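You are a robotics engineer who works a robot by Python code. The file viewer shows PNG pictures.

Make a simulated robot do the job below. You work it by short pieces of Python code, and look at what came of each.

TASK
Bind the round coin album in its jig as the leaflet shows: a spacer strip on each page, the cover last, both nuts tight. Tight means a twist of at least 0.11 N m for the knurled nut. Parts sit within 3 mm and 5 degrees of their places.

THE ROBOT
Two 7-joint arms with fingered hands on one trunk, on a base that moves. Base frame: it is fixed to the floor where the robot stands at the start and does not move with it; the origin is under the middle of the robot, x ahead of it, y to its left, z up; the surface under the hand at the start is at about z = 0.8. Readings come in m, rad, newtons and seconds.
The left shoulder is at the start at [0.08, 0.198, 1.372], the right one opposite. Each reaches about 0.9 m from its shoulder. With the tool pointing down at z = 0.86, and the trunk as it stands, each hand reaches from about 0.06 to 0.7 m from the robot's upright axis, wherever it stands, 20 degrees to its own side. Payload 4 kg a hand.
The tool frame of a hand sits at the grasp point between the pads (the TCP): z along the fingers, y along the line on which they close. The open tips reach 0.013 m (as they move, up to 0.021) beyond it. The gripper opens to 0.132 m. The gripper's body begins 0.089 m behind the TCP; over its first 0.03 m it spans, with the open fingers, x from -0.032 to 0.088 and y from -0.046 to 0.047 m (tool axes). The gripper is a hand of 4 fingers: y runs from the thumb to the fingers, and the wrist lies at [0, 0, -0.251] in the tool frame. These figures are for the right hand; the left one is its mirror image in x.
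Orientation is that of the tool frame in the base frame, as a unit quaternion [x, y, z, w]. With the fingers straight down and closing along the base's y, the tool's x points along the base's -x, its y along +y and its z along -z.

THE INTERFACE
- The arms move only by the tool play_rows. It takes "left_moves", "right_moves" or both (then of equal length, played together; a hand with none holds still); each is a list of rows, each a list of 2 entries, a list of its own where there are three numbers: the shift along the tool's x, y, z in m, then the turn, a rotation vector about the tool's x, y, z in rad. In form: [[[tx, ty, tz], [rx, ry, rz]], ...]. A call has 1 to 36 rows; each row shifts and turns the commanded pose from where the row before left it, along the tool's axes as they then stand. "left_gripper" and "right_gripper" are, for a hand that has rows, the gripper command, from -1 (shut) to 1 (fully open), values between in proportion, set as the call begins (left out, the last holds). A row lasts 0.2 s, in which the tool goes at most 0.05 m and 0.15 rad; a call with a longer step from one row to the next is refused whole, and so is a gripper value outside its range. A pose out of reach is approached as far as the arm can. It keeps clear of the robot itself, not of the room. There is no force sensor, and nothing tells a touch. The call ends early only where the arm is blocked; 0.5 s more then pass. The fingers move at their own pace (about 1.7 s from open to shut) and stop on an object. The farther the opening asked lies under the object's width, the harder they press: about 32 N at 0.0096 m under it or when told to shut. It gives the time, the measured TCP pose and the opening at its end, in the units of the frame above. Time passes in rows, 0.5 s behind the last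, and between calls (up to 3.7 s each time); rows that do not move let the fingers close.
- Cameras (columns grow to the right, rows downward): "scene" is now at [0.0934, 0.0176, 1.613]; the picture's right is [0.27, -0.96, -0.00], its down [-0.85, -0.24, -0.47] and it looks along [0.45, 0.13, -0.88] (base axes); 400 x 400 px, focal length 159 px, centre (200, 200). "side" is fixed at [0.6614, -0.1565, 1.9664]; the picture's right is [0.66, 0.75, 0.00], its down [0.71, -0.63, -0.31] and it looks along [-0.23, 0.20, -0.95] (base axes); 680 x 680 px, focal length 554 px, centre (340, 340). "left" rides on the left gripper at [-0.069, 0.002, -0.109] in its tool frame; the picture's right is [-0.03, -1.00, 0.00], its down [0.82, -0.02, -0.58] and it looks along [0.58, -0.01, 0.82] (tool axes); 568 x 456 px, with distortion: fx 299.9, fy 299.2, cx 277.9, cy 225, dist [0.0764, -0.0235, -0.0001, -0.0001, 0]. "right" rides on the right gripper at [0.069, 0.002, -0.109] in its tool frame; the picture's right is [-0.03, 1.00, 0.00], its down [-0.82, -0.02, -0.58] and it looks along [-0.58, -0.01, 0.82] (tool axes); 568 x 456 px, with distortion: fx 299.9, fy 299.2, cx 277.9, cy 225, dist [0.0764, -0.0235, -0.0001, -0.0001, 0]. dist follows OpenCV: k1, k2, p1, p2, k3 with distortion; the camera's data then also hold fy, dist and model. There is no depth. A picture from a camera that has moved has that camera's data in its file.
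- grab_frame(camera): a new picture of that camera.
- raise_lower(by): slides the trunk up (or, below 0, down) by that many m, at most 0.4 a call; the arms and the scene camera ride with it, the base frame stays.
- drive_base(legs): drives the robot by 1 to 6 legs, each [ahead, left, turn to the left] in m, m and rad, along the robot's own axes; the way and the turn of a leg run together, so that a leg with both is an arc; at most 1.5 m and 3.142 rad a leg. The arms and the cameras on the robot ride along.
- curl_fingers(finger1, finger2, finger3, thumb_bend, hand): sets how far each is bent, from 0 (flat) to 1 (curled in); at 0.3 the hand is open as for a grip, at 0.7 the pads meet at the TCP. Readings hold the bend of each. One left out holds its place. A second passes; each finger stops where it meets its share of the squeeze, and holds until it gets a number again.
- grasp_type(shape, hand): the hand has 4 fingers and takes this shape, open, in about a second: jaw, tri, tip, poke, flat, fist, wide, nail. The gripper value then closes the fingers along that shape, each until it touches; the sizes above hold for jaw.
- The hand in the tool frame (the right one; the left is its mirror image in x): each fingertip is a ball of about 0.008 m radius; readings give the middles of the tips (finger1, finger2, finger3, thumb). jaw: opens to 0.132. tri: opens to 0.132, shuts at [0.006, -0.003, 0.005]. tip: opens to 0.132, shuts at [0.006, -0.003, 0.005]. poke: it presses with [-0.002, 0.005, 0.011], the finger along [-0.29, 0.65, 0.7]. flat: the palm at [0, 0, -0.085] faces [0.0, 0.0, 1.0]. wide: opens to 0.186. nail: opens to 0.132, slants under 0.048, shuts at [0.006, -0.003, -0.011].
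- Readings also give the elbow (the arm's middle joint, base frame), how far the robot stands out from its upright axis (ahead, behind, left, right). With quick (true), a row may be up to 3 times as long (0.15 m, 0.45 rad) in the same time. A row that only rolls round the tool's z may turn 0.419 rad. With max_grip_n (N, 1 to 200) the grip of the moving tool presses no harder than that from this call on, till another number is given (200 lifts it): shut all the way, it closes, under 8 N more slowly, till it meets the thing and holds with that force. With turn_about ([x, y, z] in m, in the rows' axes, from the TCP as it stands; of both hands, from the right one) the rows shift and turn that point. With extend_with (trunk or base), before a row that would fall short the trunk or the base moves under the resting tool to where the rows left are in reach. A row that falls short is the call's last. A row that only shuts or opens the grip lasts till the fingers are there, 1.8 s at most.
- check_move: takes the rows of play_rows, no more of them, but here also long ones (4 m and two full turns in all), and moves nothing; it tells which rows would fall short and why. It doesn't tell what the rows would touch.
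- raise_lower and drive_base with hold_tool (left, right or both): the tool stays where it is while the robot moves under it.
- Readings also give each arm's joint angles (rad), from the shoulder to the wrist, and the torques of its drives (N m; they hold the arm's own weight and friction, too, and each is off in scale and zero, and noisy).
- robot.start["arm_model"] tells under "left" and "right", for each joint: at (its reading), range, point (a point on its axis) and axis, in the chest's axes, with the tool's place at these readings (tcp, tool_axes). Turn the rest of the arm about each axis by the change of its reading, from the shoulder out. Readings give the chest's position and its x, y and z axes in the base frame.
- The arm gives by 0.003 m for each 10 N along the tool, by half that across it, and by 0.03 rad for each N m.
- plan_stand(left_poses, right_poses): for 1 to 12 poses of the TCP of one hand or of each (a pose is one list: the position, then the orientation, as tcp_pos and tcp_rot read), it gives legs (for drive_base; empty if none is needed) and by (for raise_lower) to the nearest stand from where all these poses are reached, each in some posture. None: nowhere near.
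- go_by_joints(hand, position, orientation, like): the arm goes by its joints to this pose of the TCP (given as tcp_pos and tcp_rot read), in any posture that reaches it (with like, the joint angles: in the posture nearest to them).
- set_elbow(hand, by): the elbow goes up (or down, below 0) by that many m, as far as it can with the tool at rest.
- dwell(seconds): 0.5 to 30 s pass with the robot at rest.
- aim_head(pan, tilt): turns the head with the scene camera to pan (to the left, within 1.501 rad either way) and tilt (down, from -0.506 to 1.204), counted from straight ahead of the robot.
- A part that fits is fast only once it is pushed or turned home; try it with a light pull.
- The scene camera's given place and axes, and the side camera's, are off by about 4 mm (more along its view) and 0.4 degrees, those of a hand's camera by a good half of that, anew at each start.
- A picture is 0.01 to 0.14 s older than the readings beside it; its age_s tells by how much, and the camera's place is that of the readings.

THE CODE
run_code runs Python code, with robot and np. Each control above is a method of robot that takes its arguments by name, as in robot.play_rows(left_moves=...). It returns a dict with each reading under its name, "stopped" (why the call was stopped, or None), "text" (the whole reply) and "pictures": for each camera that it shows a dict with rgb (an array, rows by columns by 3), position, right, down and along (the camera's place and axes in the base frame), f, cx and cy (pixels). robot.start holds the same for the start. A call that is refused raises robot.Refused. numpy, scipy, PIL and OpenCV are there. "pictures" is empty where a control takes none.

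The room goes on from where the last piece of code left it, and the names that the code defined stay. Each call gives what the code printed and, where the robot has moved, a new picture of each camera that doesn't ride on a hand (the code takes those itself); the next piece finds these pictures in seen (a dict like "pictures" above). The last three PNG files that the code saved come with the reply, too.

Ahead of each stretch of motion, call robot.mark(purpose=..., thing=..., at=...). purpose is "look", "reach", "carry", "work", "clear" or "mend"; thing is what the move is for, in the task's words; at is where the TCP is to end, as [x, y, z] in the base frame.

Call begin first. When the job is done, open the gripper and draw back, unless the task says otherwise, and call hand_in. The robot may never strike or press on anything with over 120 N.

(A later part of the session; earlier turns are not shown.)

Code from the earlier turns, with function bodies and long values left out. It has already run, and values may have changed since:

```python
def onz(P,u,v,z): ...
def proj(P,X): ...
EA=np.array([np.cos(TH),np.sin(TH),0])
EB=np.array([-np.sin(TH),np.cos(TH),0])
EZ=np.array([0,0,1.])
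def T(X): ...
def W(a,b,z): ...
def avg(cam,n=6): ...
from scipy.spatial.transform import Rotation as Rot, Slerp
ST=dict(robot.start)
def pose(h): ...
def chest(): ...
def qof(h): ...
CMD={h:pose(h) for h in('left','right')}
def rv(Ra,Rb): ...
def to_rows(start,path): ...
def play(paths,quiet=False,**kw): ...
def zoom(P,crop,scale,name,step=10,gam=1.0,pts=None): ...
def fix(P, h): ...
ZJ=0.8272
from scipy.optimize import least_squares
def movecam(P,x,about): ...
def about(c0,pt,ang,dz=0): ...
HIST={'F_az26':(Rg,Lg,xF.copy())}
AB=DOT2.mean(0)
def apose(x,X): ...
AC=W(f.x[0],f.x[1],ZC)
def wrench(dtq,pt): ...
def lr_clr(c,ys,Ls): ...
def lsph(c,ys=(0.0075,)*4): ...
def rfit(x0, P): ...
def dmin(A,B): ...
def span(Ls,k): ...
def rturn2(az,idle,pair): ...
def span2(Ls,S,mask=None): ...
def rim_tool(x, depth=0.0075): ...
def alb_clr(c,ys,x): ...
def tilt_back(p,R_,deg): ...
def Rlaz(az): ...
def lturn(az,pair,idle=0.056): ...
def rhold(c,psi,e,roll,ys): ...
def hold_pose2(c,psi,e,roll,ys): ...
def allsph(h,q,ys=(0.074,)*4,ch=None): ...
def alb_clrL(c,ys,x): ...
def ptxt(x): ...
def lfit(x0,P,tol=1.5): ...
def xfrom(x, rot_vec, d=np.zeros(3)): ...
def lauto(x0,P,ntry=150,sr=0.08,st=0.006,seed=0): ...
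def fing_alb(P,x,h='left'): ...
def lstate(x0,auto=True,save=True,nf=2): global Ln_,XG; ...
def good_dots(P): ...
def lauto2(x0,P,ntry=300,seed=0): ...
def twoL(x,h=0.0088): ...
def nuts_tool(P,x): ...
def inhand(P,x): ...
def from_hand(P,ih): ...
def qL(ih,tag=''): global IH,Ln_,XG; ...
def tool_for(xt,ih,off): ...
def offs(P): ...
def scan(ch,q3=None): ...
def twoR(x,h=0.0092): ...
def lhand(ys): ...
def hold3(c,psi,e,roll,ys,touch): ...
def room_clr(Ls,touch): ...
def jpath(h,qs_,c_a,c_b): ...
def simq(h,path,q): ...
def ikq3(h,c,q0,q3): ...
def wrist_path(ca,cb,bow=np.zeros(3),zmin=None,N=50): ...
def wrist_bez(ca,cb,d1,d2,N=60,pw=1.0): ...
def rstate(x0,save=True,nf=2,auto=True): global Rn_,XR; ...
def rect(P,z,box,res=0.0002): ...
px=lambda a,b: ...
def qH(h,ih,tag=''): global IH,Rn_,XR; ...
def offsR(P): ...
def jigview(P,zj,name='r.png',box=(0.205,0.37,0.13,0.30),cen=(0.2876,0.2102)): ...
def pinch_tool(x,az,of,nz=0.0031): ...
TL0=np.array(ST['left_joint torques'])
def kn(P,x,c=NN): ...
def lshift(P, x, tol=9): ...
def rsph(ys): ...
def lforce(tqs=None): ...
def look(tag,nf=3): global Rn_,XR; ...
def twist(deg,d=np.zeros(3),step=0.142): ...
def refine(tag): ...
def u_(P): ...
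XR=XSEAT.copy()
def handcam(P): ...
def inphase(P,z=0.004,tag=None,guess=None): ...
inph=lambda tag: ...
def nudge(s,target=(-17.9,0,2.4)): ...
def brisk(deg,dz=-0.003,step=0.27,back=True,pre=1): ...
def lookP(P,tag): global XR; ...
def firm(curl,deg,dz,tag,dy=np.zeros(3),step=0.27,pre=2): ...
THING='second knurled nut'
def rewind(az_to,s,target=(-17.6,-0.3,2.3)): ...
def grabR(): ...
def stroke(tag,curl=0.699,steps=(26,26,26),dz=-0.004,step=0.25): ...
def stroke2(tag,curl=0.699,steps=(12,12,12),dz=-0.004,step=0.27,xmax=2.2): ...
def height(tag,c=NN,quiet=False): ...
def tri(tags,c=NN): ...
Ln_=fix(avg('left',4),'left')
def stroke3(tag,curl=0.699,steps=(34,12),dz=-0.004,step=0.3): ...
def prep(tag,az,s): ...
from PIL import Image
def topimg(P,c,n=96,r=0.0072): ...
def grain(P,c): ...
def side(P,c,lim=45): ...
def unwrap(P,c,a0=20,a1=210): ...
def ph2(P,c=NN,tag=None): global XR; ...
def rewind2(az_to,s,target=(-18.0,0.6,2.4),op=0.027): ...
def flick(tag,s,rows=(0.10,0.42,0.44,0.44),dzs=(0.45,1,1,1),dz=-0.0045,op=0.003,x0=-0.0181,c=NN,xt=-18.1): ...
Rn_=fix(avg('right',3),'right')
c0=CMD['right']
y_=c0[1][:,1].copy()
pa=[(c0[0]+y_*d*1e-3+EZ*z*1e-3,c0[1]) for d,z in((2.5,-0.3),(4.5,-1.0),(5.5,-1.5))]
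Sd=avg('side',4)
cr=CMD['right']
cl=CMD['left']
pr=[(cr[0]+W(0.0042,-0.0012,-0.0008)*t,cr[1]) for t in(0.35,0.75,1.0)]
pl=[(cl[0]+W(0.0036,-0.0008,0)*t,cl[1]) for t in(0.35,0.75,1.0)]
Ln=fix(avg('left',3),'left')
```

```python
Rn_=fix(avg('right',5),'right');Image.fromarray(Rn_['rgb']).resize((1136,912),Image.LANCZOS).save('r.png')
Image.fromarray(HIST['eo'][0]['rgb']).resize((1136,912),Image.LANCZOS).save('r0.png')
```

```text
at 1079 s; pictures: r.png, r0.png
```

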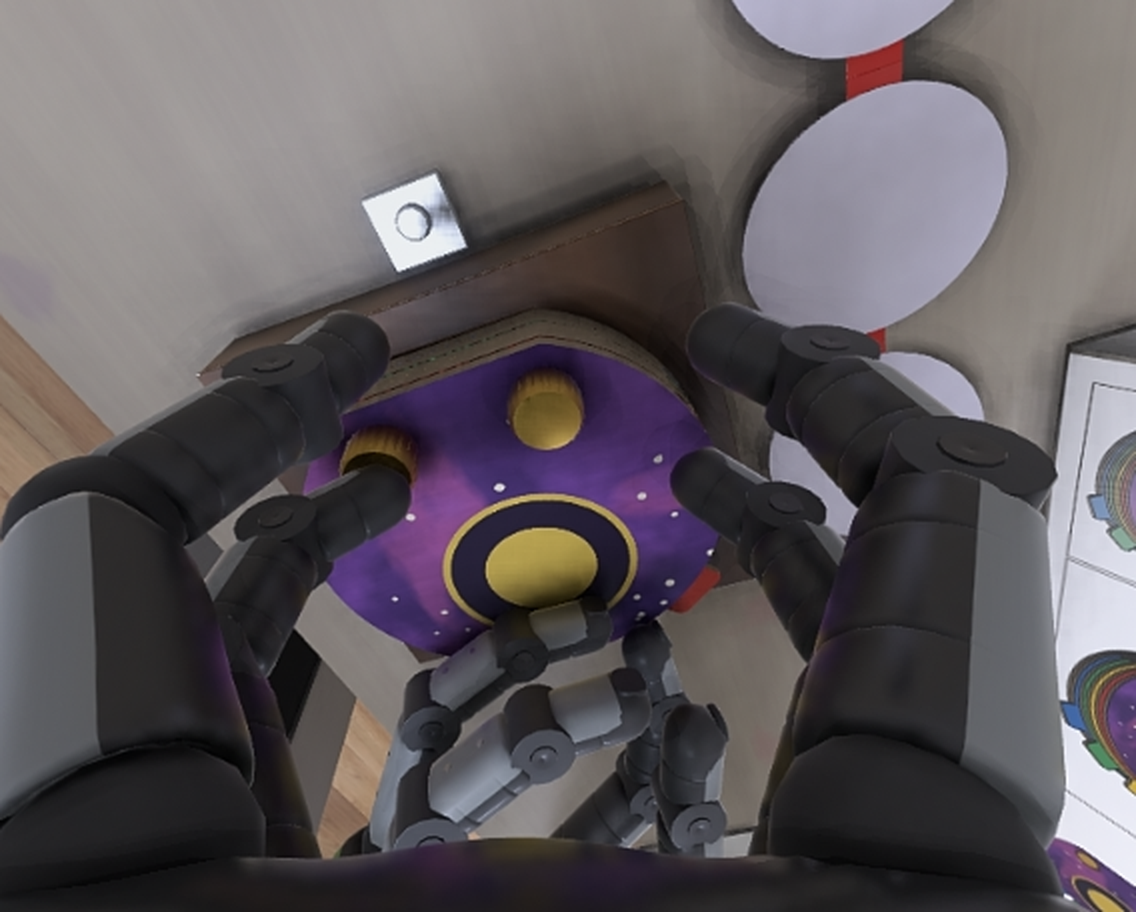

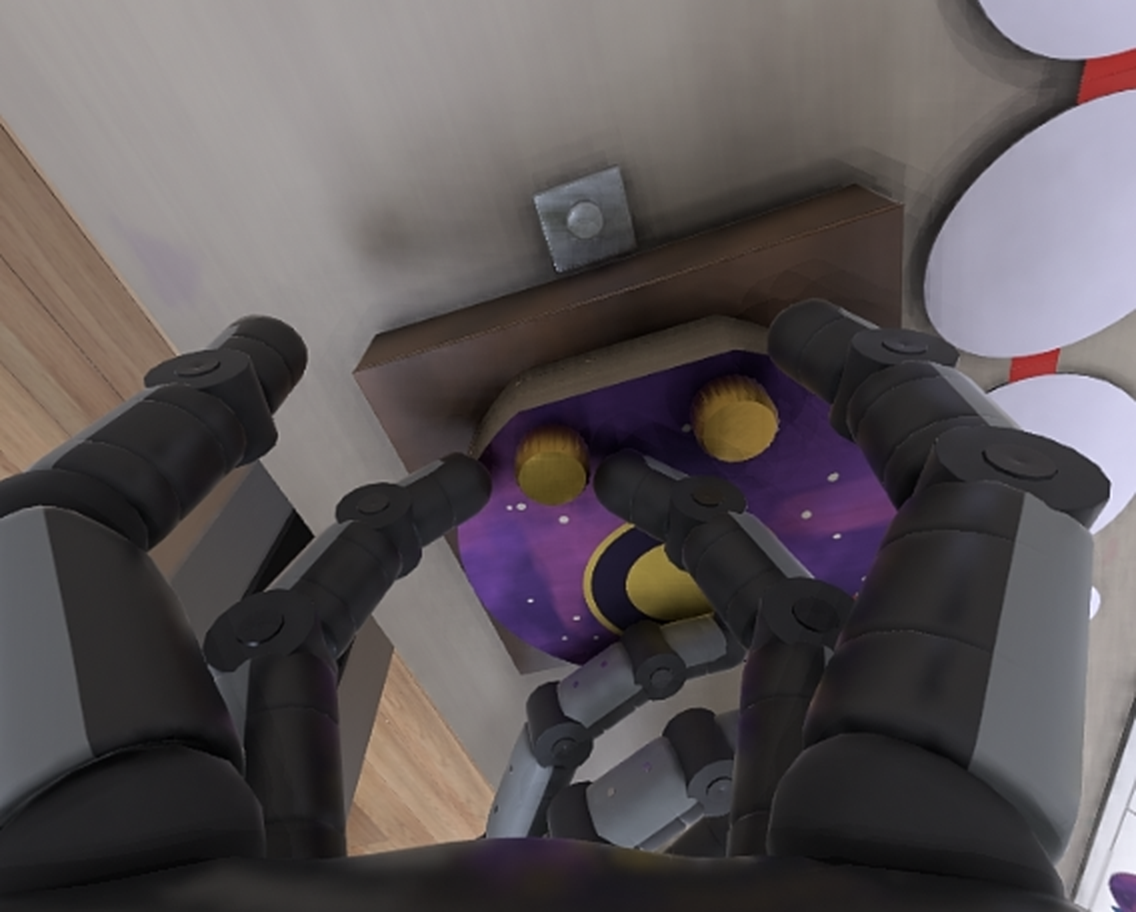

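```python
P0_=HIST['eo'][0]
ref={'tl':((357,372),ZJ),'tr':((902,206),ZJ),'p1':((535,196),0.8095),'p2':((619,167),0.8095),'p3':((636,249),0.8095),'p4':((556,270),0.8095),'bolt':((584,219),0.812),'br':((855,184),0.806),'nl':((522,672),ZJ)}
now={'tr':(683,202),'p1':(362,201),'p2':(437,172),'p3':(468,247),'p4':(398,272),'bolt':(412,222),'br':(665,182),'tl':(200,377),'nl':(420,661)}
X3={k:onz(P0_,v[0][0]/2-0.25,v[0][1]/2-0.25,v[1]) for k,v in ref.items()}
for k in X3: print(k,np.round(T(X3[k]),4))
Xs=np.array([X3[k] for k in now]);U=np.array([now[k] for k in now])/2-0.25
f=least_squares(lambda y:np.r_[(proj(movecam(Rn_,y,AB),Xs)-U).ravel()/0.5,y[:3]/0.008,y[3:]/0.004],np.zeros(6),loss='soft_l1')
print(np.round(f.x,4),np.round(proj(movecam(Rn_,f.x,AB),Xs)-U,1).tolist())
Pj=movecam(Rn_,f.x,AB);x,n=rfit(XR,Pj);Ra=Rot.from_rotvec(x[:3]).as_matrix()
print('normal',np.round(1000*T(Ra@EZ)),'turn',np.degrees(np.arctan2((Ra@EA)@EB,(Ra@EA)@EA)))
for nm,X in(('cover centre',AC),('board centre',AC-EZ*0.025),('near corner',AC+W(-0.030,0.052,-0.025)),('far corner',AC+W(0.030,0.052,-0.025)),('-a',AC+W(-0.06,0,-0.025)),('+a',AC+W(0.06,0,-0.025)),('-b',AC+W(0,-0.06,-0.025))):
    print(nm,np.round(1000*T(apose(x,X)-X),1))
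jigview(Pj,ZJ)
```

```text
tl [0.2191 0.2764 0.8272]
tr [0.3571 0.2757 0.8272]
p1 [0.2774 0.3007 0.8095]
p2 [0.2994 0.3006 0.8095]
p3 [0.2989 0.28   0.8095]
p4 [0.2768 0.2813 0.8095]
bolt [0.2878 0.2922 0.812 ]
br [0.3553 0.2771 0.806 ]
nl [0.218  0.1407 0.8272]
[ 0.0032 -0.0079 -0.0017 -0.0012 -0.0024  0.0015] [[2.5, 0.4], [-0.2, -0.0], [-0.0, -0.2], [0.1, 0.9], [-1.4, -0.5], [-0.7, -0.2], [-0.3, 0.3], [1.3, -0.9], [0.6, 0.3]]
normal [ 42. -22. 999.] turn -0.14150612570019006
cover centre [0.7 0.6 3.1]
board centre [-0.4  1.2  3.1]
near corner [-0.2  1.2  5.5]
far corner [-0.2  1.1  3. ]
-a [-0.3  1.3  5.6]
+a [-0.4  1.   0.6]
-b [-0.6  1.2  1.8]
at 1079 s; pictures: r.png
```

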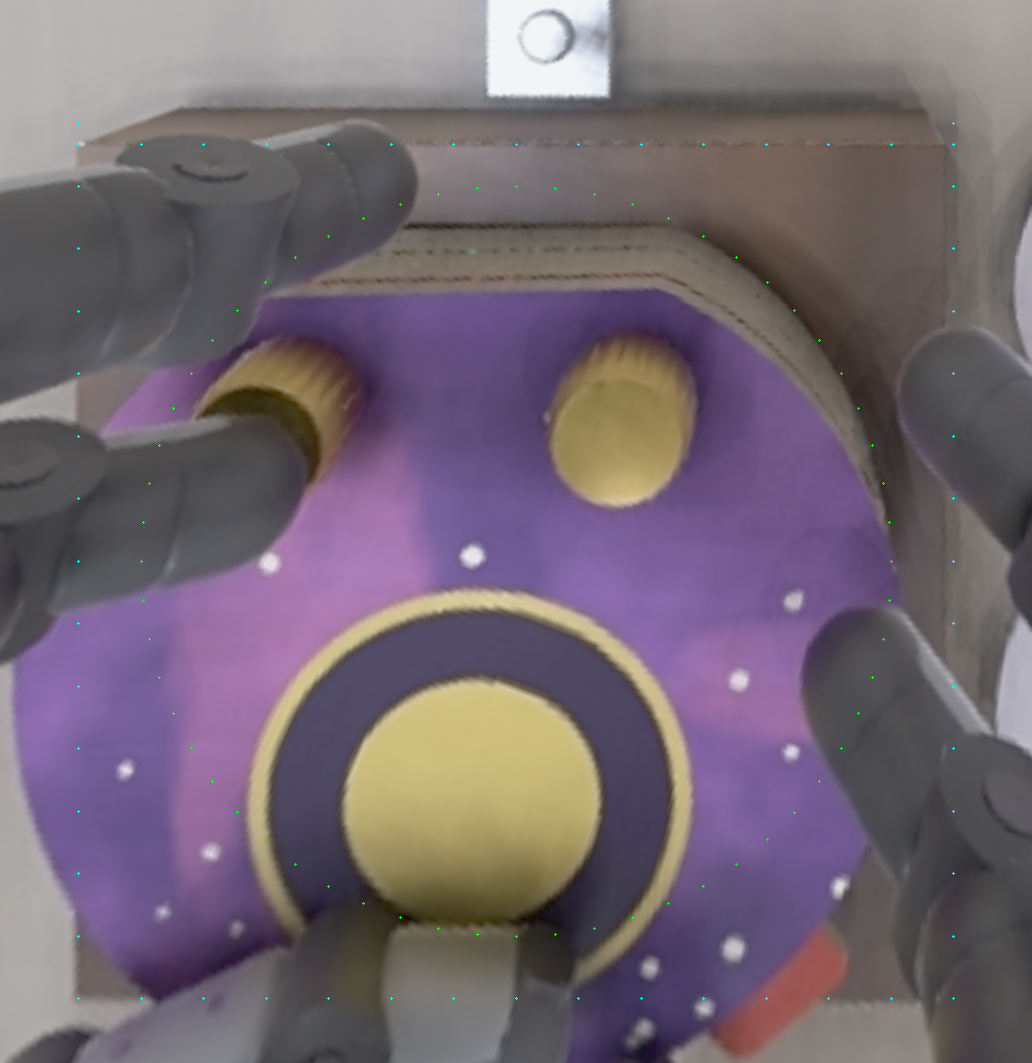

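```python
cr=CMD['right'];cl=CMD['left']
pr=[(cr[0]+W(*np.array(v)*1e-3),cr[1]) for v in((-0.6,-1.0,2.5),(-1.2,-3.0,3.5),(-1.5,-5.0,3.0),(-1.5,-5.5,2.0))]
pl=[(cl[0]+W(*np.array(v)*1e-3),cl[1]) for v in((-0.6,-0.8,1.5),(-1.2,-2.2,2.2),(-1.6,-3.6,2.0),(-1.8,-4.0,1.2))]
robot.mark(purpose='mend',thing='coin album in its jig',at=[float(v) for v in pr[-1][0]])
r=play({'right':pr,'left':pl},quiet=True)
s=look('hm',3);print(ST['right_bend'],np.round(1000*np.array(ST['right_fingertips']),1).tolist());lforce();print('left err',np.round(1000*T(pose('left')[0]-CMD['left'][0]),1))
zoom(Rn_,(110,130,400,330),5,'r.png',gam=0.75)
Ln=fix(avg('left',3),'left');Image.fromarray(Ln['rgb']).resize((1136,912),Image.LANCZOS).save('l.png')
```

```text
== hm t 1080.6 dots 13 az 71.2 nut [-15.3 -39.4   6.3] turn 0.6 normal [ 54. -38.] centre [ 4.  -0.5  2.4] | knurl album 14.1 hand 2.9 (0.108)
   tq [ 6.89  7.92  6.57  2.87 -2.13 -1.58 -0.34] err [-1.9  1.8  2.5] tips [[-17.7, 38.8, 4.9], [-18.2, -38.8, 3.1]] left J5 1.36
[0.51, 0.51, 0.52, 0.51] [[17.9, 39.4, 5.5], [-17.7, 38.8, 4.9], [-18.2, -38.8, 3.1], [18.8, -39.4, 4.0]]
left presses [-5.  -2.8 -7.9] dtq [-0.78 -2.23 -3.54 -2.39  2.35  0.71  0.13] tips [[-18.4, 11.5, 5.1], [18.6, 11.1, 5.9], [17.6, -12.0, 5.7], [-19.7, -11.5, 5.6]]
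left err [-1.3 -1.5  3.6]
at 1081 s; pictures: scene, side, r.png, l.png
```

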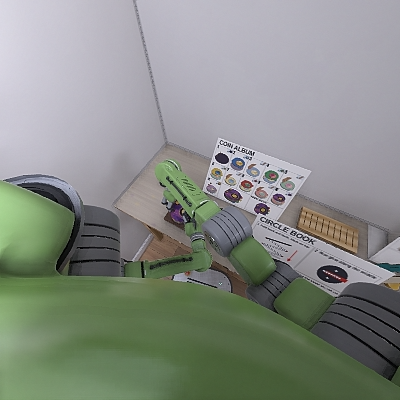

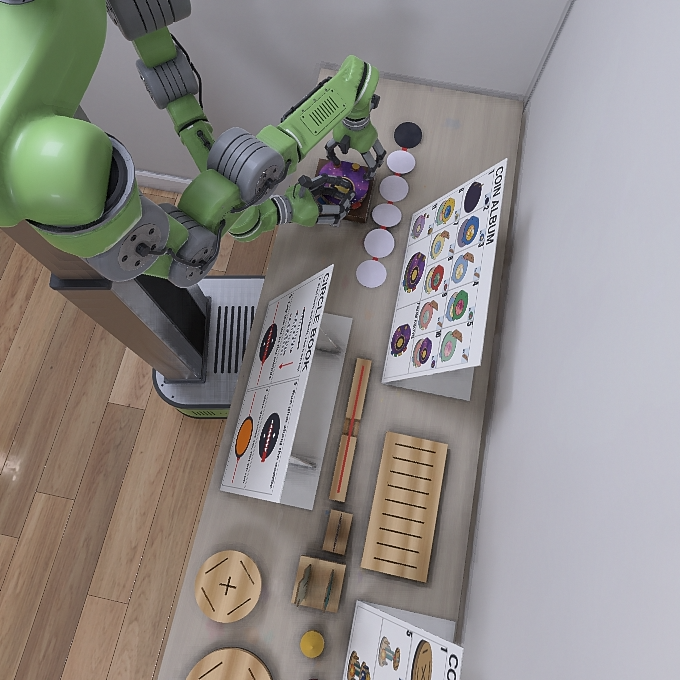

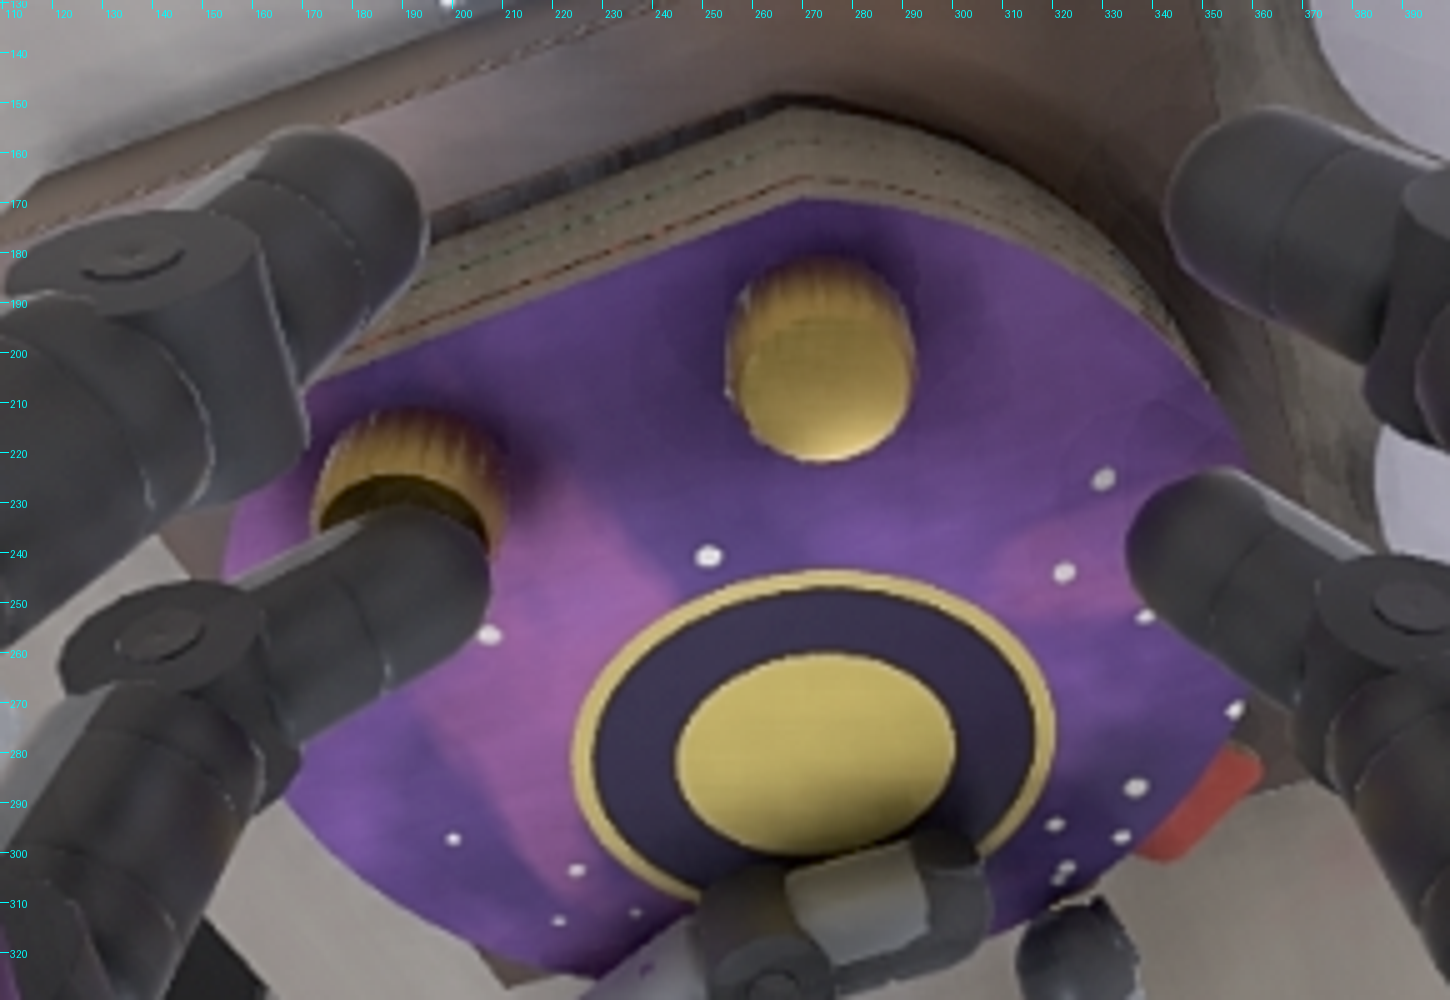

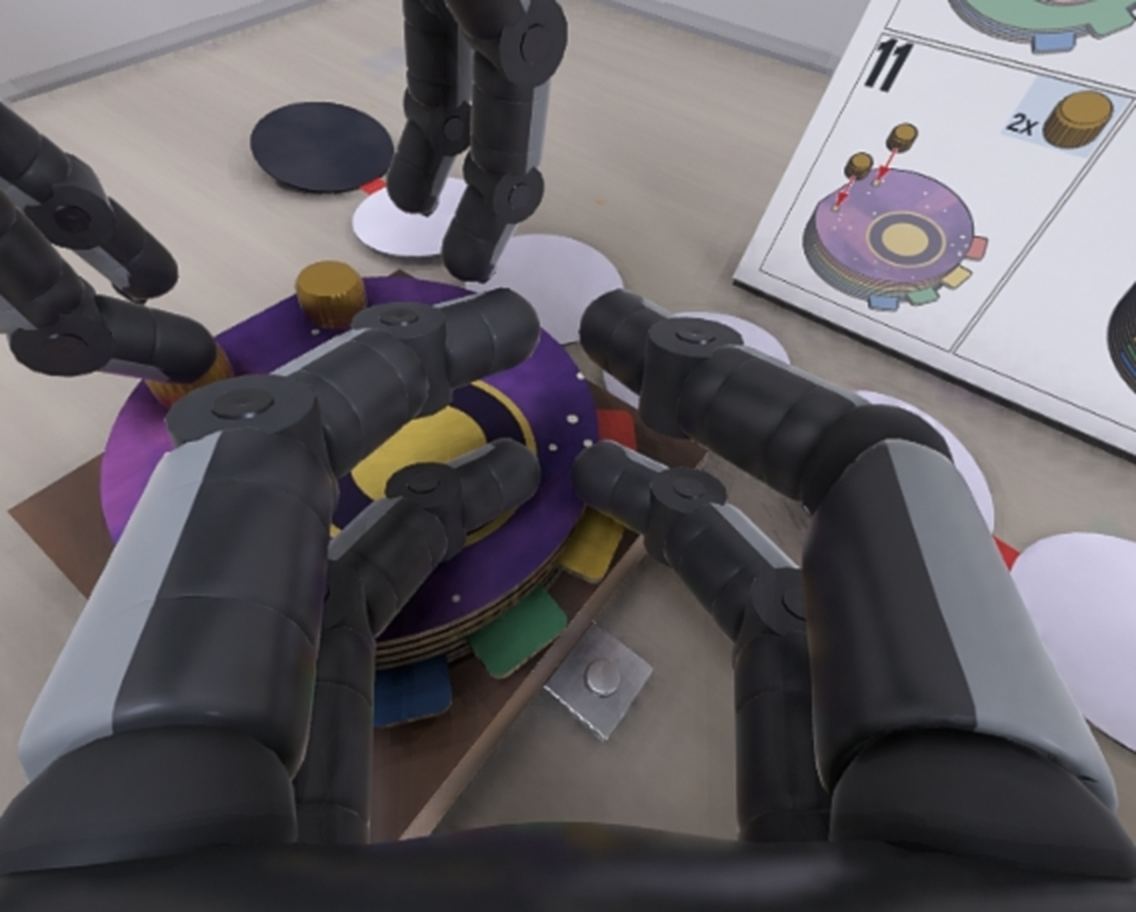

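```python
import cv2
PJ_ref=Pj;UJ=U.copy();XJ=np.array([onz(Pj,u[0],u[1],X[2]) for u,X in zip(U,Xs)])
def jigreg(P,show_=True):
    g0=cv2.cvtColor(PJ_ref['rgb'],cv2.COLOR_RGB2GRAY);g1=cv2.cvtColor(P['rgb'],cv2.COLOR_RGB2GRAY)
    m=np.zeros_like(g0);m[0:150,170:500]=255;m[150:165,330:345]=255;m[170:195,85:120]=255
    p0=cv2.goodFeaturesToTrack(g0,30,0.01,5,mask=m);X0=np.array([onz(PJ_ref,u,v,0.809) for u,v in p0[:,0]])
    for i,(u,v) in enumerate(p0[:,0]):
        if np.hypot(u-341,v-101)<4 or np.hypot(u-100,v-188)<5: X0[i]=onz(PJ_ref,u,v,ZJ)
    p1,st,er=cv2.calcOpticalFlowPyrLK(g0,g1,p0,proj(P,X0).astype(np.float32).reshape(-1,1,2),winSize=(15,15),maxLevel=2,flags=cv2.OPTFLOW_USE_INITIAL_FLOW);ok=st[:,0]>0
    f=least_squares(lambda y:np.r_[(proj(movecam(P,y,AB),X0[ok])-p1[ok,0]).ravel()/0.4,y[:3]/0.008,y[3:]/0.004],np.zeros(6),loss='cauchy')
    Pj=movecam(P,f.x,AB);x,n=rfit(XR,Pj);Ra=Rot.from_rotvec(x[:3]).as_matrix()
    print(ok.sum(),np.round(f.x,4),'med res %.2f'%np.median(np.abs(f.fun[:-6])*0.4),'normal',np.round(1000*T(Ra@EZ))[:2],'turn %.1f'%np.degrees(np.arctan2((Ra@EA)@EB,(Ra@EA)@EA)))
    for nm,X in(('board centre',AC-EZ*0.025),('near corner',AC+W(-0.030,0.052,-0.025)),('far corner',AC+W(0.030,0.052,-0.025)),('-a',AC+W(-0.06,0,-0.025)),('+a',AC+W(0.06,0,-0.025)),('-b',AC+W(0,-0.06,-0.025))):
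        print(nm,np.round(1000*T(apose(x,X)-X),1),end='; ')
    if show_: jigview(Pj,ZJ)
    return Pj
jigreg(Rn_);print()
def gravfit():
    return None
B72=np.array([0.9,14.0,11.2,6.1,0.15,0.05,0.0])
p,R_=pose('right');w_=wrench(np.array(ST['right_joint torques'])-B72,p+R_@np.array([-0.018,-0.039,0.008]))
for tq_ in([0.28,12.11,10.16,5.45,1.21,0.67,0.04],[3.18,12.22,9.15,4.86,-0.07,0.2,-0.03],[6.27,10.27,7.92,3.48,-1.55,-0.44,-0.14]): wrench(np.array(tq_)-B72,p+R_@np.array([-0.018,-0.039,0.008]))
```

```text
30 [ 0.0094 -0.0121 -0.0003 -0.002  -0.0027  0.0004] med res 0.28 normal [ 39. -38.] turn 0.6
board centre [-0.2 -0.5  3. ]; near corner [-0.6 -0.9  6.1]; far corner [-0.7 -0.2  3.8]; -a [-0.2 -1.1  5.3]; +a [-0.3  0.1  0.7]; -b [ 0.3 -0.5  0.7]; 
hand presses with (a,b,z) N [ 6.1 -6.1 -8.2] twist cw -0.036 resid [ 1.9  -0.51 -0.01  0.02  0.15  0.02 -0.01]
hand presses with (a,b,z) N [-3.3  2.3 -3.1] twist cw -0.066 resid [ 1.5  -0.62  0.15 -0.    0.12  0.02 -0.01]
hand presses with (a,b,z) N [ 1.2  0.7 -5.1] twist cw -0.041 resid [ 1.9   0.29 -0.11 -0.19  0.15  0.03 -0.01]
hand presses with (a,b,z) N [ 5.9 -1.6 -8.8] twist cw -0.024 resid [ 2.26  0.3   0.37 -0.49  0.16  0.06 -0.01]
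at 1081 s; pictures: r.png
```

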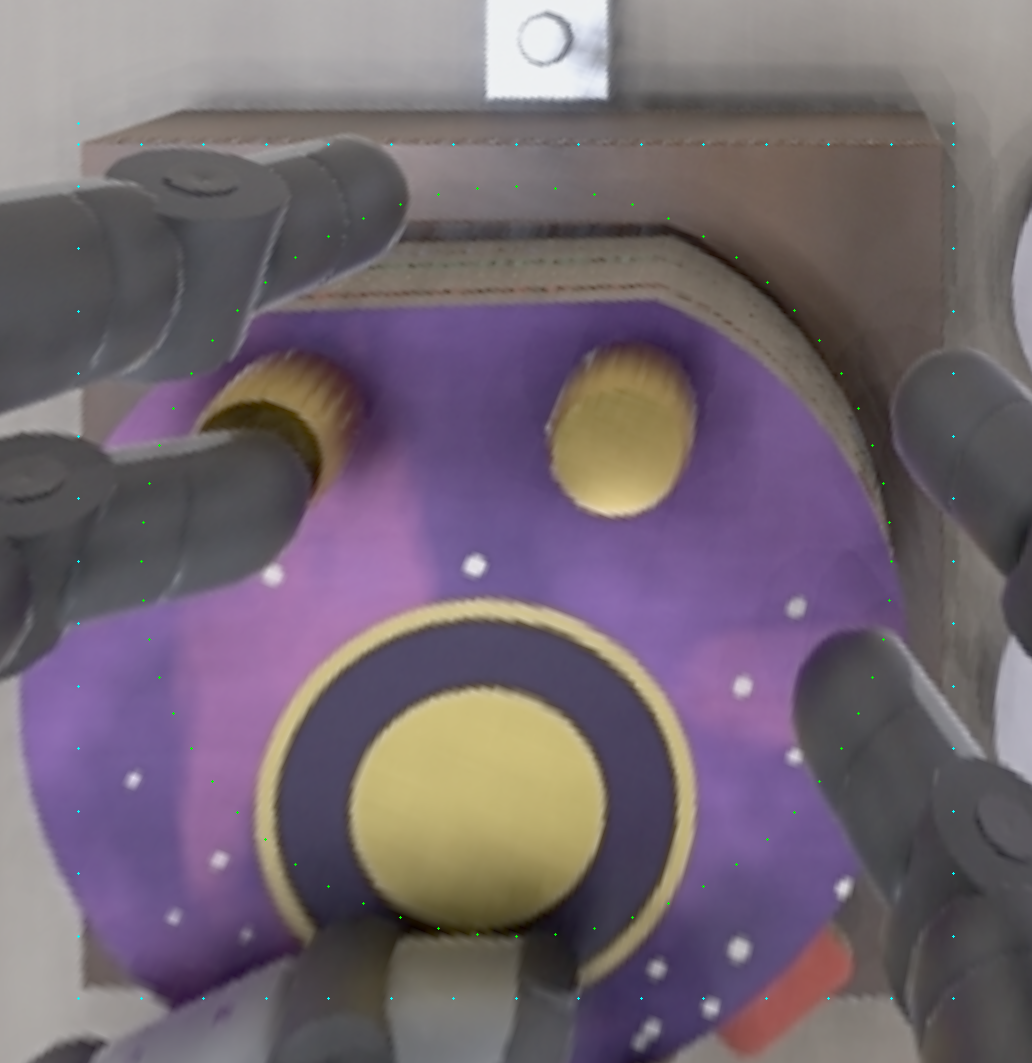

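```python
cr=CMD['right']
pr=[(cr[0]+W(*np.array(v)*1e-3),cr[1]) for v in((-0.6,0.6,-2.0),(-1.6,1.7,-4.3),(-3.0,3.2,-6.0),(-3.8,4.0,-6.5))]
robot.mark(purpose='mend',thing='coin album in its jig',at=[float(v) for v in pr[-1][0]])
r=play({'right':pr},quiet=True)
def chk2():
    global s,Ln
    s=look('hm',3);print(ST['right_bend'],np.round(1000*np.array(ST['right_fingertips']),1).tolist());lforce();print('left err',np.round(1000*T(pose('left')[0]-CMD['left'][0]),1))
    p,R_=pose('right');wrench(np.array(ST['right_joint torques'])-B72,p+R_@(np.array(ST['right_fingertips'][2])+[0,0,0.004]));jigreg(Rn_)
    Ln=fix(avg('left',3),'left');Image.fromarray(Ln['rgb']).resize((1136,912),Image.LANCZOS).save('l.png')
chk2()
```

```text
== hm t 1081.9 dots 12 az 71.8 nut [-15.3 -37.    6.6] turn 0.2 normal [2. 5.] centre [ 1.6 -1.  -0.9] | knurl album 0.2 hand 3.4 (0.110)
   tq [ 5.37  9.01  6.91  3.13 -1.51 -0.77 -0.28] err [-1.5  0.8  3.4] tips [[-17.7, 38.8, 4.9], [-18.1, -36.2, 3.2]] left J5 0.17
[0.51, 0.51, 0.54, 0.51] [[17.9, 39.4, 5.5], [-17.7, 38.8, 4.9], [-18.1, -36.2, 3.2], [18.8, -39.4, 4.0]]
left presses [-2.6 -1.8 -3.7] dtq [-0.22 -0.78 -1.3  -0.98  1.16  0.29  0.05] tips [[-18.4, 11.5, 5.1], [18.5, 12.0, 4.3], [17.6, -12.0, 5.7], [-19.7, -11.5, 5.6]]
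left err [-3.1 -0.9  2.3]
hand presses with (a,b,z) N [ 5.  -2.8 -9.4] twist cw -0.127 resid [ 1.65  0.07  0.09 -0.2   0.13  0.03 -0.01]
30 [ 0.0023 -0.0012 -0.0023 -0.0013 -0.0002  0.001 ] med res 0.26 normal [-0.  5.] turn 0.0
board centre [ 0.5 -0.6  0.1]; near corner [ 0.4 -0.6 -0.1]; far corner [ 0.4 -0.6 -0.1]; -a [ 0.5 -0.6  0.1]; +a [ 0.5 -0.6  0.1]; -b [ 0.5 -0.6  0.4];
at 1082 s; pictures: scene, side, r.png, l.png
```

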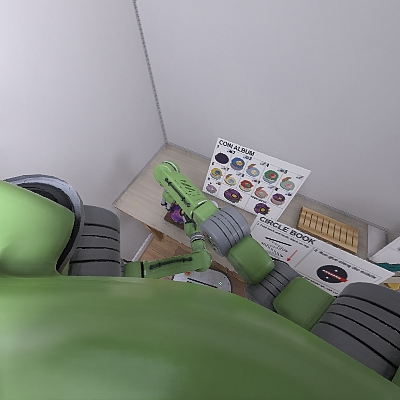

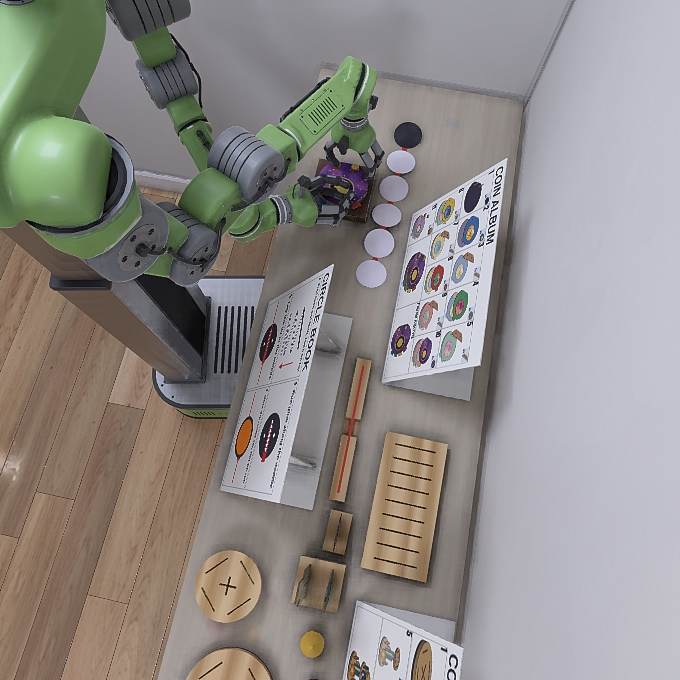

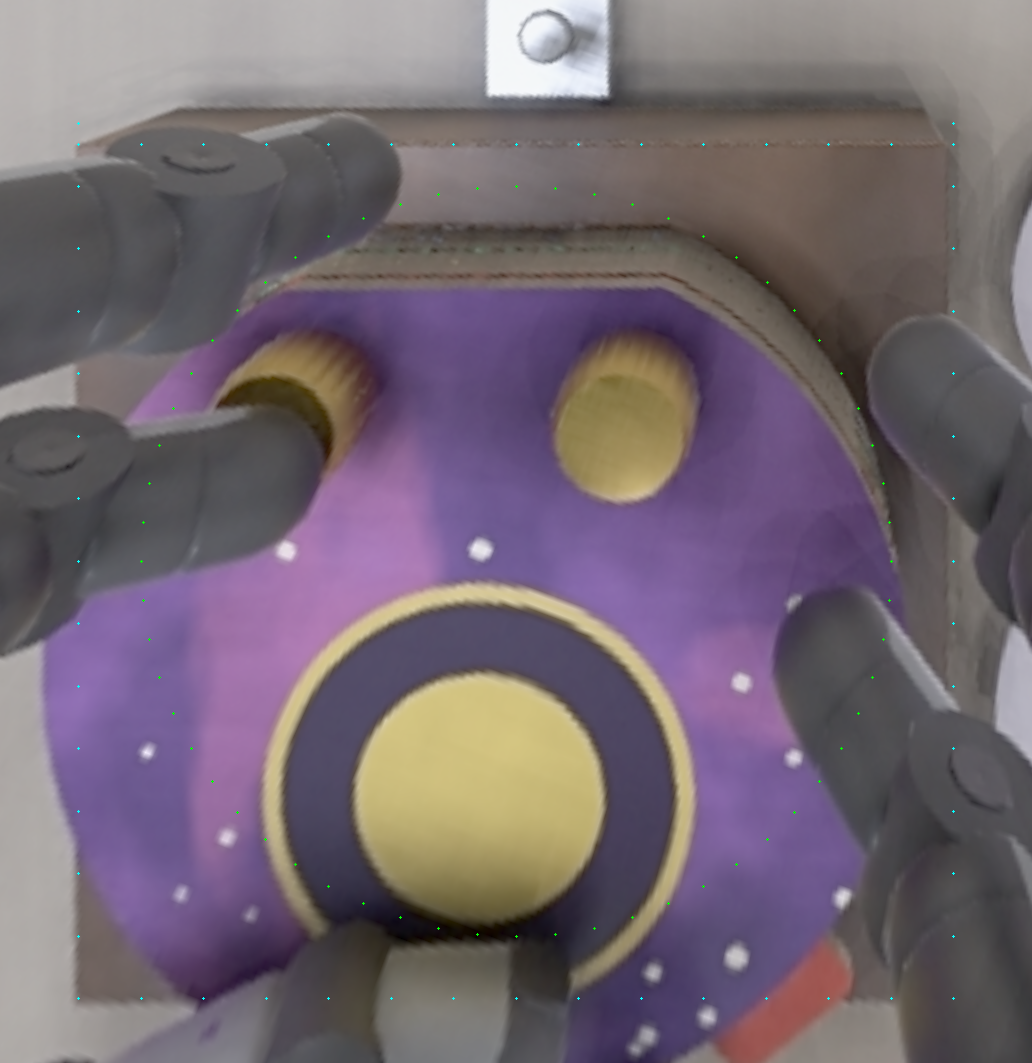

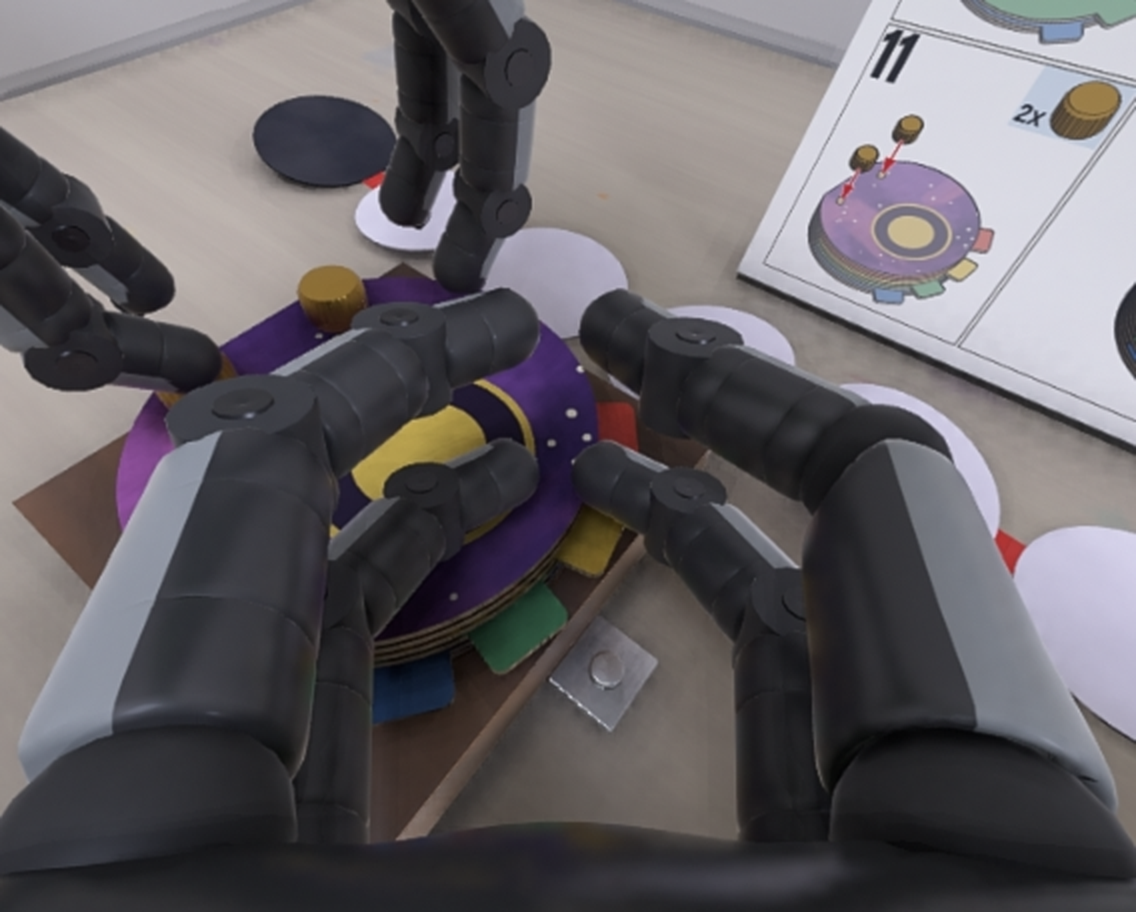

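```python
def tipturn(deg,d=np.zeros(3),dl=None,tag='tt',n=2):
    global s
    c0=CMD['right'];axc=c0[0]+c0[1]@(s['nut']*1e-3)+d
    pa=[about((c0[0]+d*(i+1)/n,c0[1]),axc,np.radians(deg)*(i+1)/n,0) for i in range(n)];P={'right':pa}
    if dl is not None: P['left']=[(CMD['left'][0]+dl*(i+1)/n,CMD['left'][1]) for i in range(n)]
    robot.mark(purpose='work',thing=THING,at=[float(v) for v in pa[-1][0]])
    r=play(P,quiet=True);assert not r['stopped']
    s=look(tag,3);ph2(Rn_,tag=tag);p,R_=pose('right');w_=wrench(np.array(ST['right_joint torques'])-B72,p+R_@(s['nut']*1e-3));return w_
ph2(Rn_,tag='tt0')
w_=tipturn(6,d=W(-0.002,0.0012,0),dl=-EZ*0.0012,tag='tt1')
```

```text
tt0 az 71.8 nut [-15.3 -37.    6.6] turn 0.2 n [2. 6.] | album 0.9 hand 4.1 amp 0.097 shift 0.13 [-1.51 -0.77 -0.28] [[-17.7, 38.8, 4.9], [-18.1, -36.2, 3.2]]
== tt1 t 1082.8 dots 11 az 66.3 nut [-15.5 -36.1   6.6] turn 0.0 normal [1. 2.] centre [ 2.   1.4 -1.9] | knurl album 0.9 hand 9.6 (0.111)
   tq [ 4.08  9.48  6.94  3.2  -0.73 -0.41 -0.08] err [0.1 1.2 4.2] tips [[-17.7, 38.8, 4.9], [-18.8, -34.9, 3.5]] left J5 0.38
  tt1 az 66.3 nut [-15.5 -36.2   6.6] turn 0.0 n [1. 2.] | album 1.9 hand 10.5 amp 0.092 shift 0.18 [-0.73 -0.41 -0.08] [[-17.7, 38.8, 4.9], [-18.8, -34.9, 3.5]]
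hand presses with (a,b,z) N [ 2.4 -1.6 -8.8] twist cw -0.004 resid [ 1.71  0.32 -0.05 -0.21  0.13  0.03 -0.01]
at 1083 s; pictures: scene, side
```

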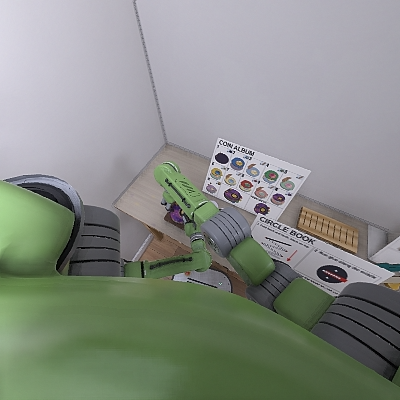

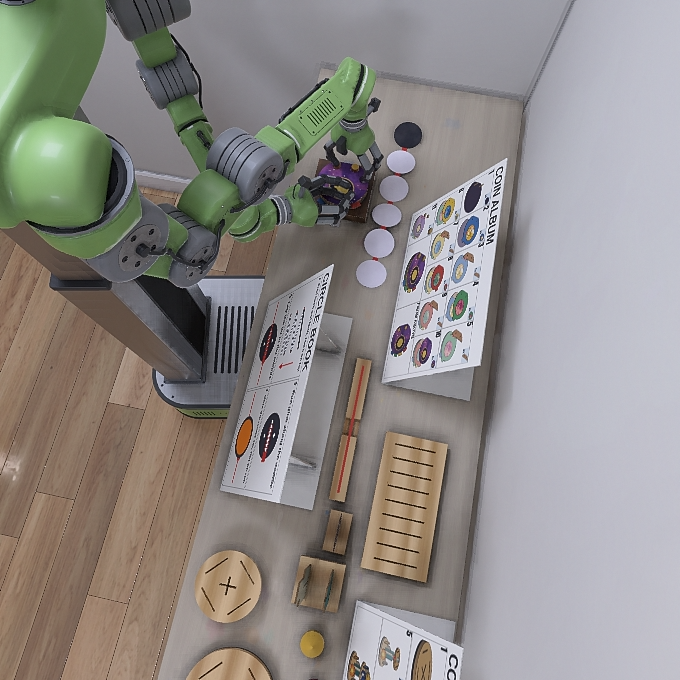

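```python
Ls=lsph(pose('left'),(0.012,)*4);c0=pose('right');axc=c0[0]+c0[1]@(s['nut']*1e-3)
for dg in(0,8,16,24,32): print(dg,lr_clr(about(c0,axc,np.radians(dg)),(0.039,0.039,0.036,0.039),Ls))
if lr_clr(about(c0,axc,np.radians(8)),(0.039,0.039,0.036,0.039),Ls)[0]>0.008: w_=tipturn(8,tag='tt2')
```

```text
0 (0.037, 34, 0)
8 (0.026, 34, 0)
16 (0.014, 34, 0)
24 (0.003, 34, 0)
32 (-0.009, 33, 0)
== tt2 t 1083.7 dots 11 az 58.5 nut [-15.4 -36.9   6.1] turn -0.1 normal [1. 3.] centre [ 1.6  0.4 -2.2] | knurl album 1.0 hand 2.5 (0.098)
   tq [ 3.29  9.06  6.85  2.85 -0.31 -0.46 -0.04] err [ 1.4 -1.7  2.8] tips [[-17.7, 38.8, 4.9], [-17.9, -36.5, 3.2]] left J5 0.46
  tt2 az 58.5 nut [-15.4 -36.9   6.1] turn -0.1 n [1. 3.] | album 2.2 hand 3.7 amp 0.078 shift 0.21 [-0.31 -0.46 -0.04] [[-17.7, 38.8, 4.9], [-17.9, -36.5, 3.2]]
hand presses with (a,b,z) N [ 0.4 -2.  -8.4] twist cw 0.048 resid [ 1.75  0.23  0.07 -0.26  0.13  0.03 -0.01]
at 1084 s; pictures: scene, side
```

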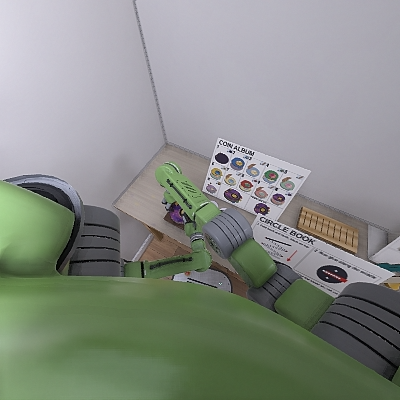

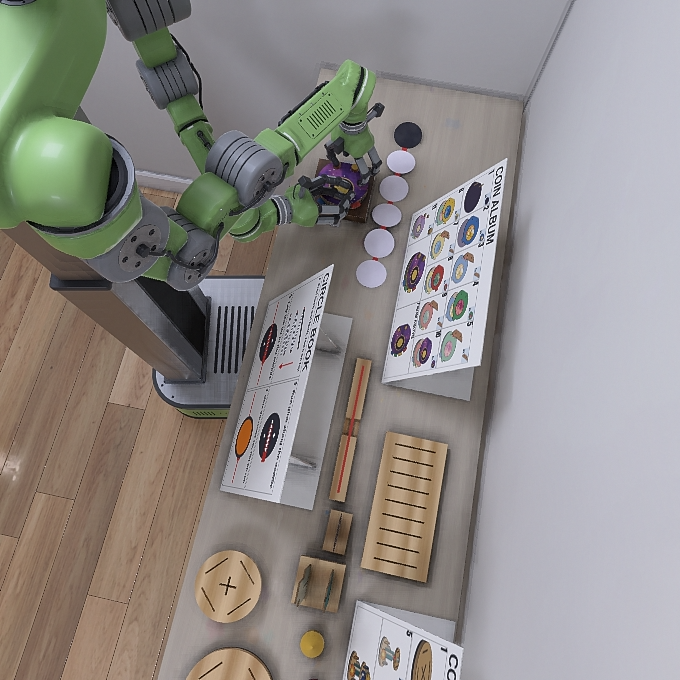

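```python
c0=pose('right');axc=c0[0]+c0[1]@(s['nut']*1e-3)
for back in(0,8,14,22):
    c1=about(c0,axc,np.radians(-back));o=[]
    for y in(0.039,0.048,0.056,0.065,0.074):
        c=(c1[0]+c1[1][:,1]*(y-0.039),c1[1]);o.append(lr_clr(c,(y,y,y,y),Ls))
    print(back,o,np.round(T(c[0]+c[1]@np.array([-0.018,0.074,0.005])),3))
Ln=fix(avg('left',6),'left');zoom(Ln,(0,110,140,220),9,'l.png',gam=0.6)
```

```text
0 [(0.025, 34, 0), (0.031, 34, 72), (0.035, 35, 72), (0.041, 35, 72), (0.047, 65, 9)] [0.392 0.169 0.862]
8 [(0.036, 34, 0), (0.043, 35, 0), (0.049, 35, 72), (0.05, 62, 10), (0.048, 61, 9)] [0.402 0.187 0.862]
14 [(0.044, 34, 0), (0.052, 35, 0), (0.052, 61, 10), (0.05, 61, 9), (0.048, 61, 9)] [0.407 0.201 0.862]
22 [(0.054, 61, 12), (0.052, 61, 11), (0.051, 61, 10), (0.05, 61, 9), (0.049, 61, 7)] [0.412 0.221 0.862]
at 1084 s; pictures: l.png
```

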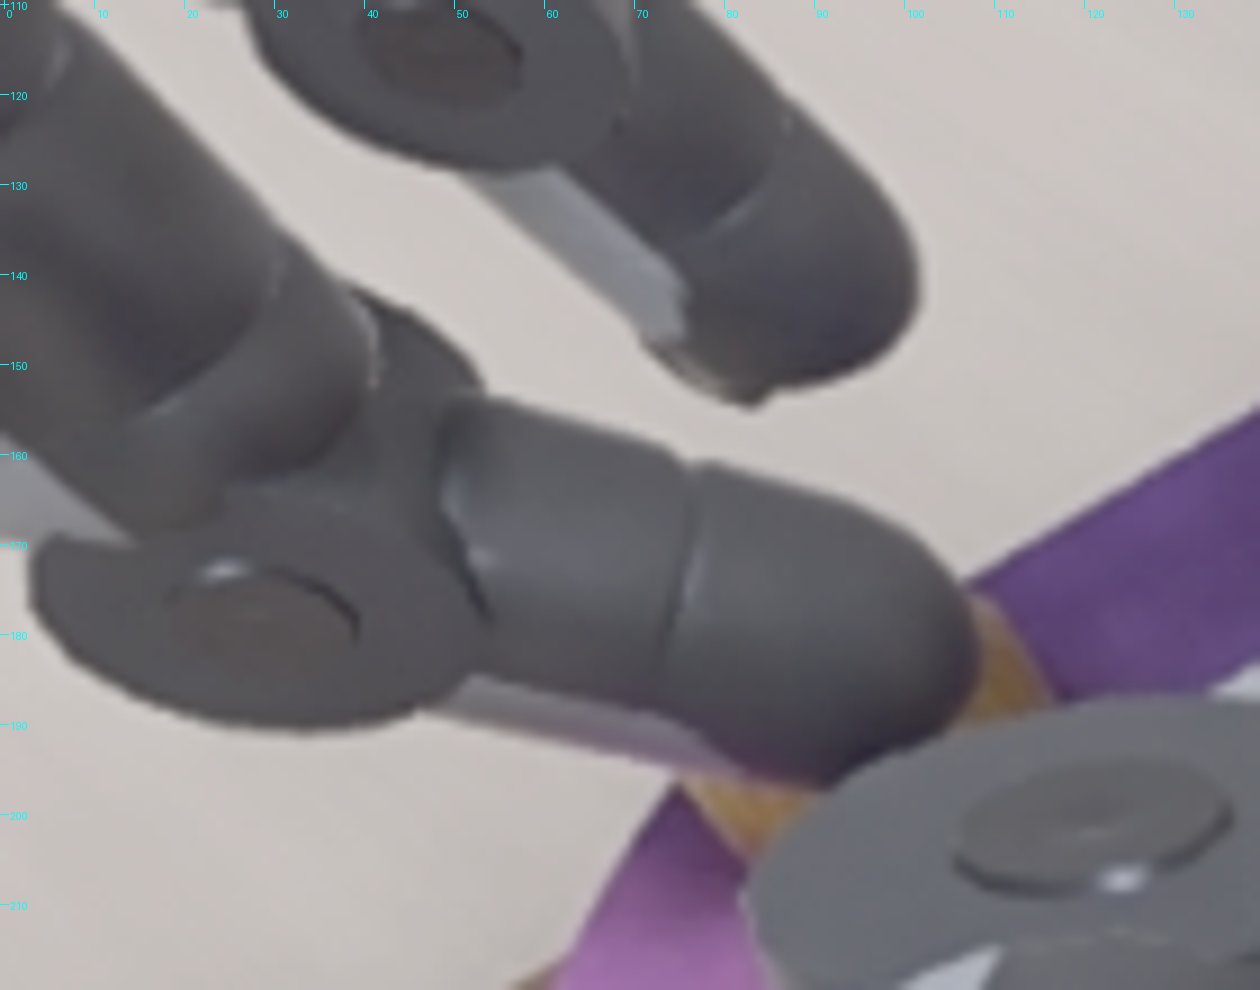

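```python
c0=CMD['right'];y_=c0[1][:,1].copy();y_[2]=0
pa=[(c0[0]+y_*d*1e-3+EZ*z*1e-3+W(0.0003,0.0006,0)*min(1,d/20),c0[1]) for d,z in((8.8,0.3),(16.8,0.8),(24.6,1.3),(32,1.8),(36.3,2.0))]
assert robot.check_move(right_moves=to_rows(c0,pa))['text'].startswith('every')
robot.mark(purpose='mend',thing=THING,at=[float(v) for v in pa[-1][0]])
r=play({'right':pa},quiet=True,right_gripper=1.0)
s=look('hm',3);print(ST['right_bend'],np.round(1000*np.array(ST['right_fingertips']),1).tolist());lforce()
p,R_=pose('right');wrench(np.array(ST['right_joint torques'])-B72,p+R_@(np.array(ST['right_fingertips'][2])+[0,0,0.004]))
zoom(Rn_,(50,130,340,330),5,'r.png',gam=0.75)
Ln=fix(avg('left',4),'left');zoom(Ln,(0,90,200,240),6,'l.png',gam=0.6)
```

```text
== hm t 1085.2 dots 12 az 58.7 nut [-15.1 -74.1   6.4] turn -0.2 normal [ 5. -4.] centre [ 2.5  0.1 -0.6] | knurl album 2.2 hand 3.6 (0.120)
   tq [ 2.5  10.06  8.38  4.01  0.3   0.56 -0.03] err [ 1.1 -1.7  1.7] tips [[-18.0, 73.5, 5.6], [-17.6, -67.9, 5.4]] left J5 0.51
[0.3, 0.3, 0.34, 0.3] [[17.4, 74.3, 5.9], [-18.0, 73.5, 5.6], [-17.6, -67.9, 5.4], [19.1, -75.3, 5.1]]
left presses [-2.3 -1.7 -5.5] dtq [-0.35 -1.03 -1.86 -1.58  1.5   0.34  0.05] tips [[-18.4, 11.5, 5.1], [18.5, 12.0, 4.3], [17.6, -12.0, 5.7], [-19.7, -11.5, 5.6]]
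hand presses with (a,b,z) N [-0.7  2.6 -8.2] twist cw -0.168 resid [ 2.64 -0.63  0.31 -0.38  0.18  0.09 -0.02]
at 1085 s; pictures: scene, side, r.png, l.png
```

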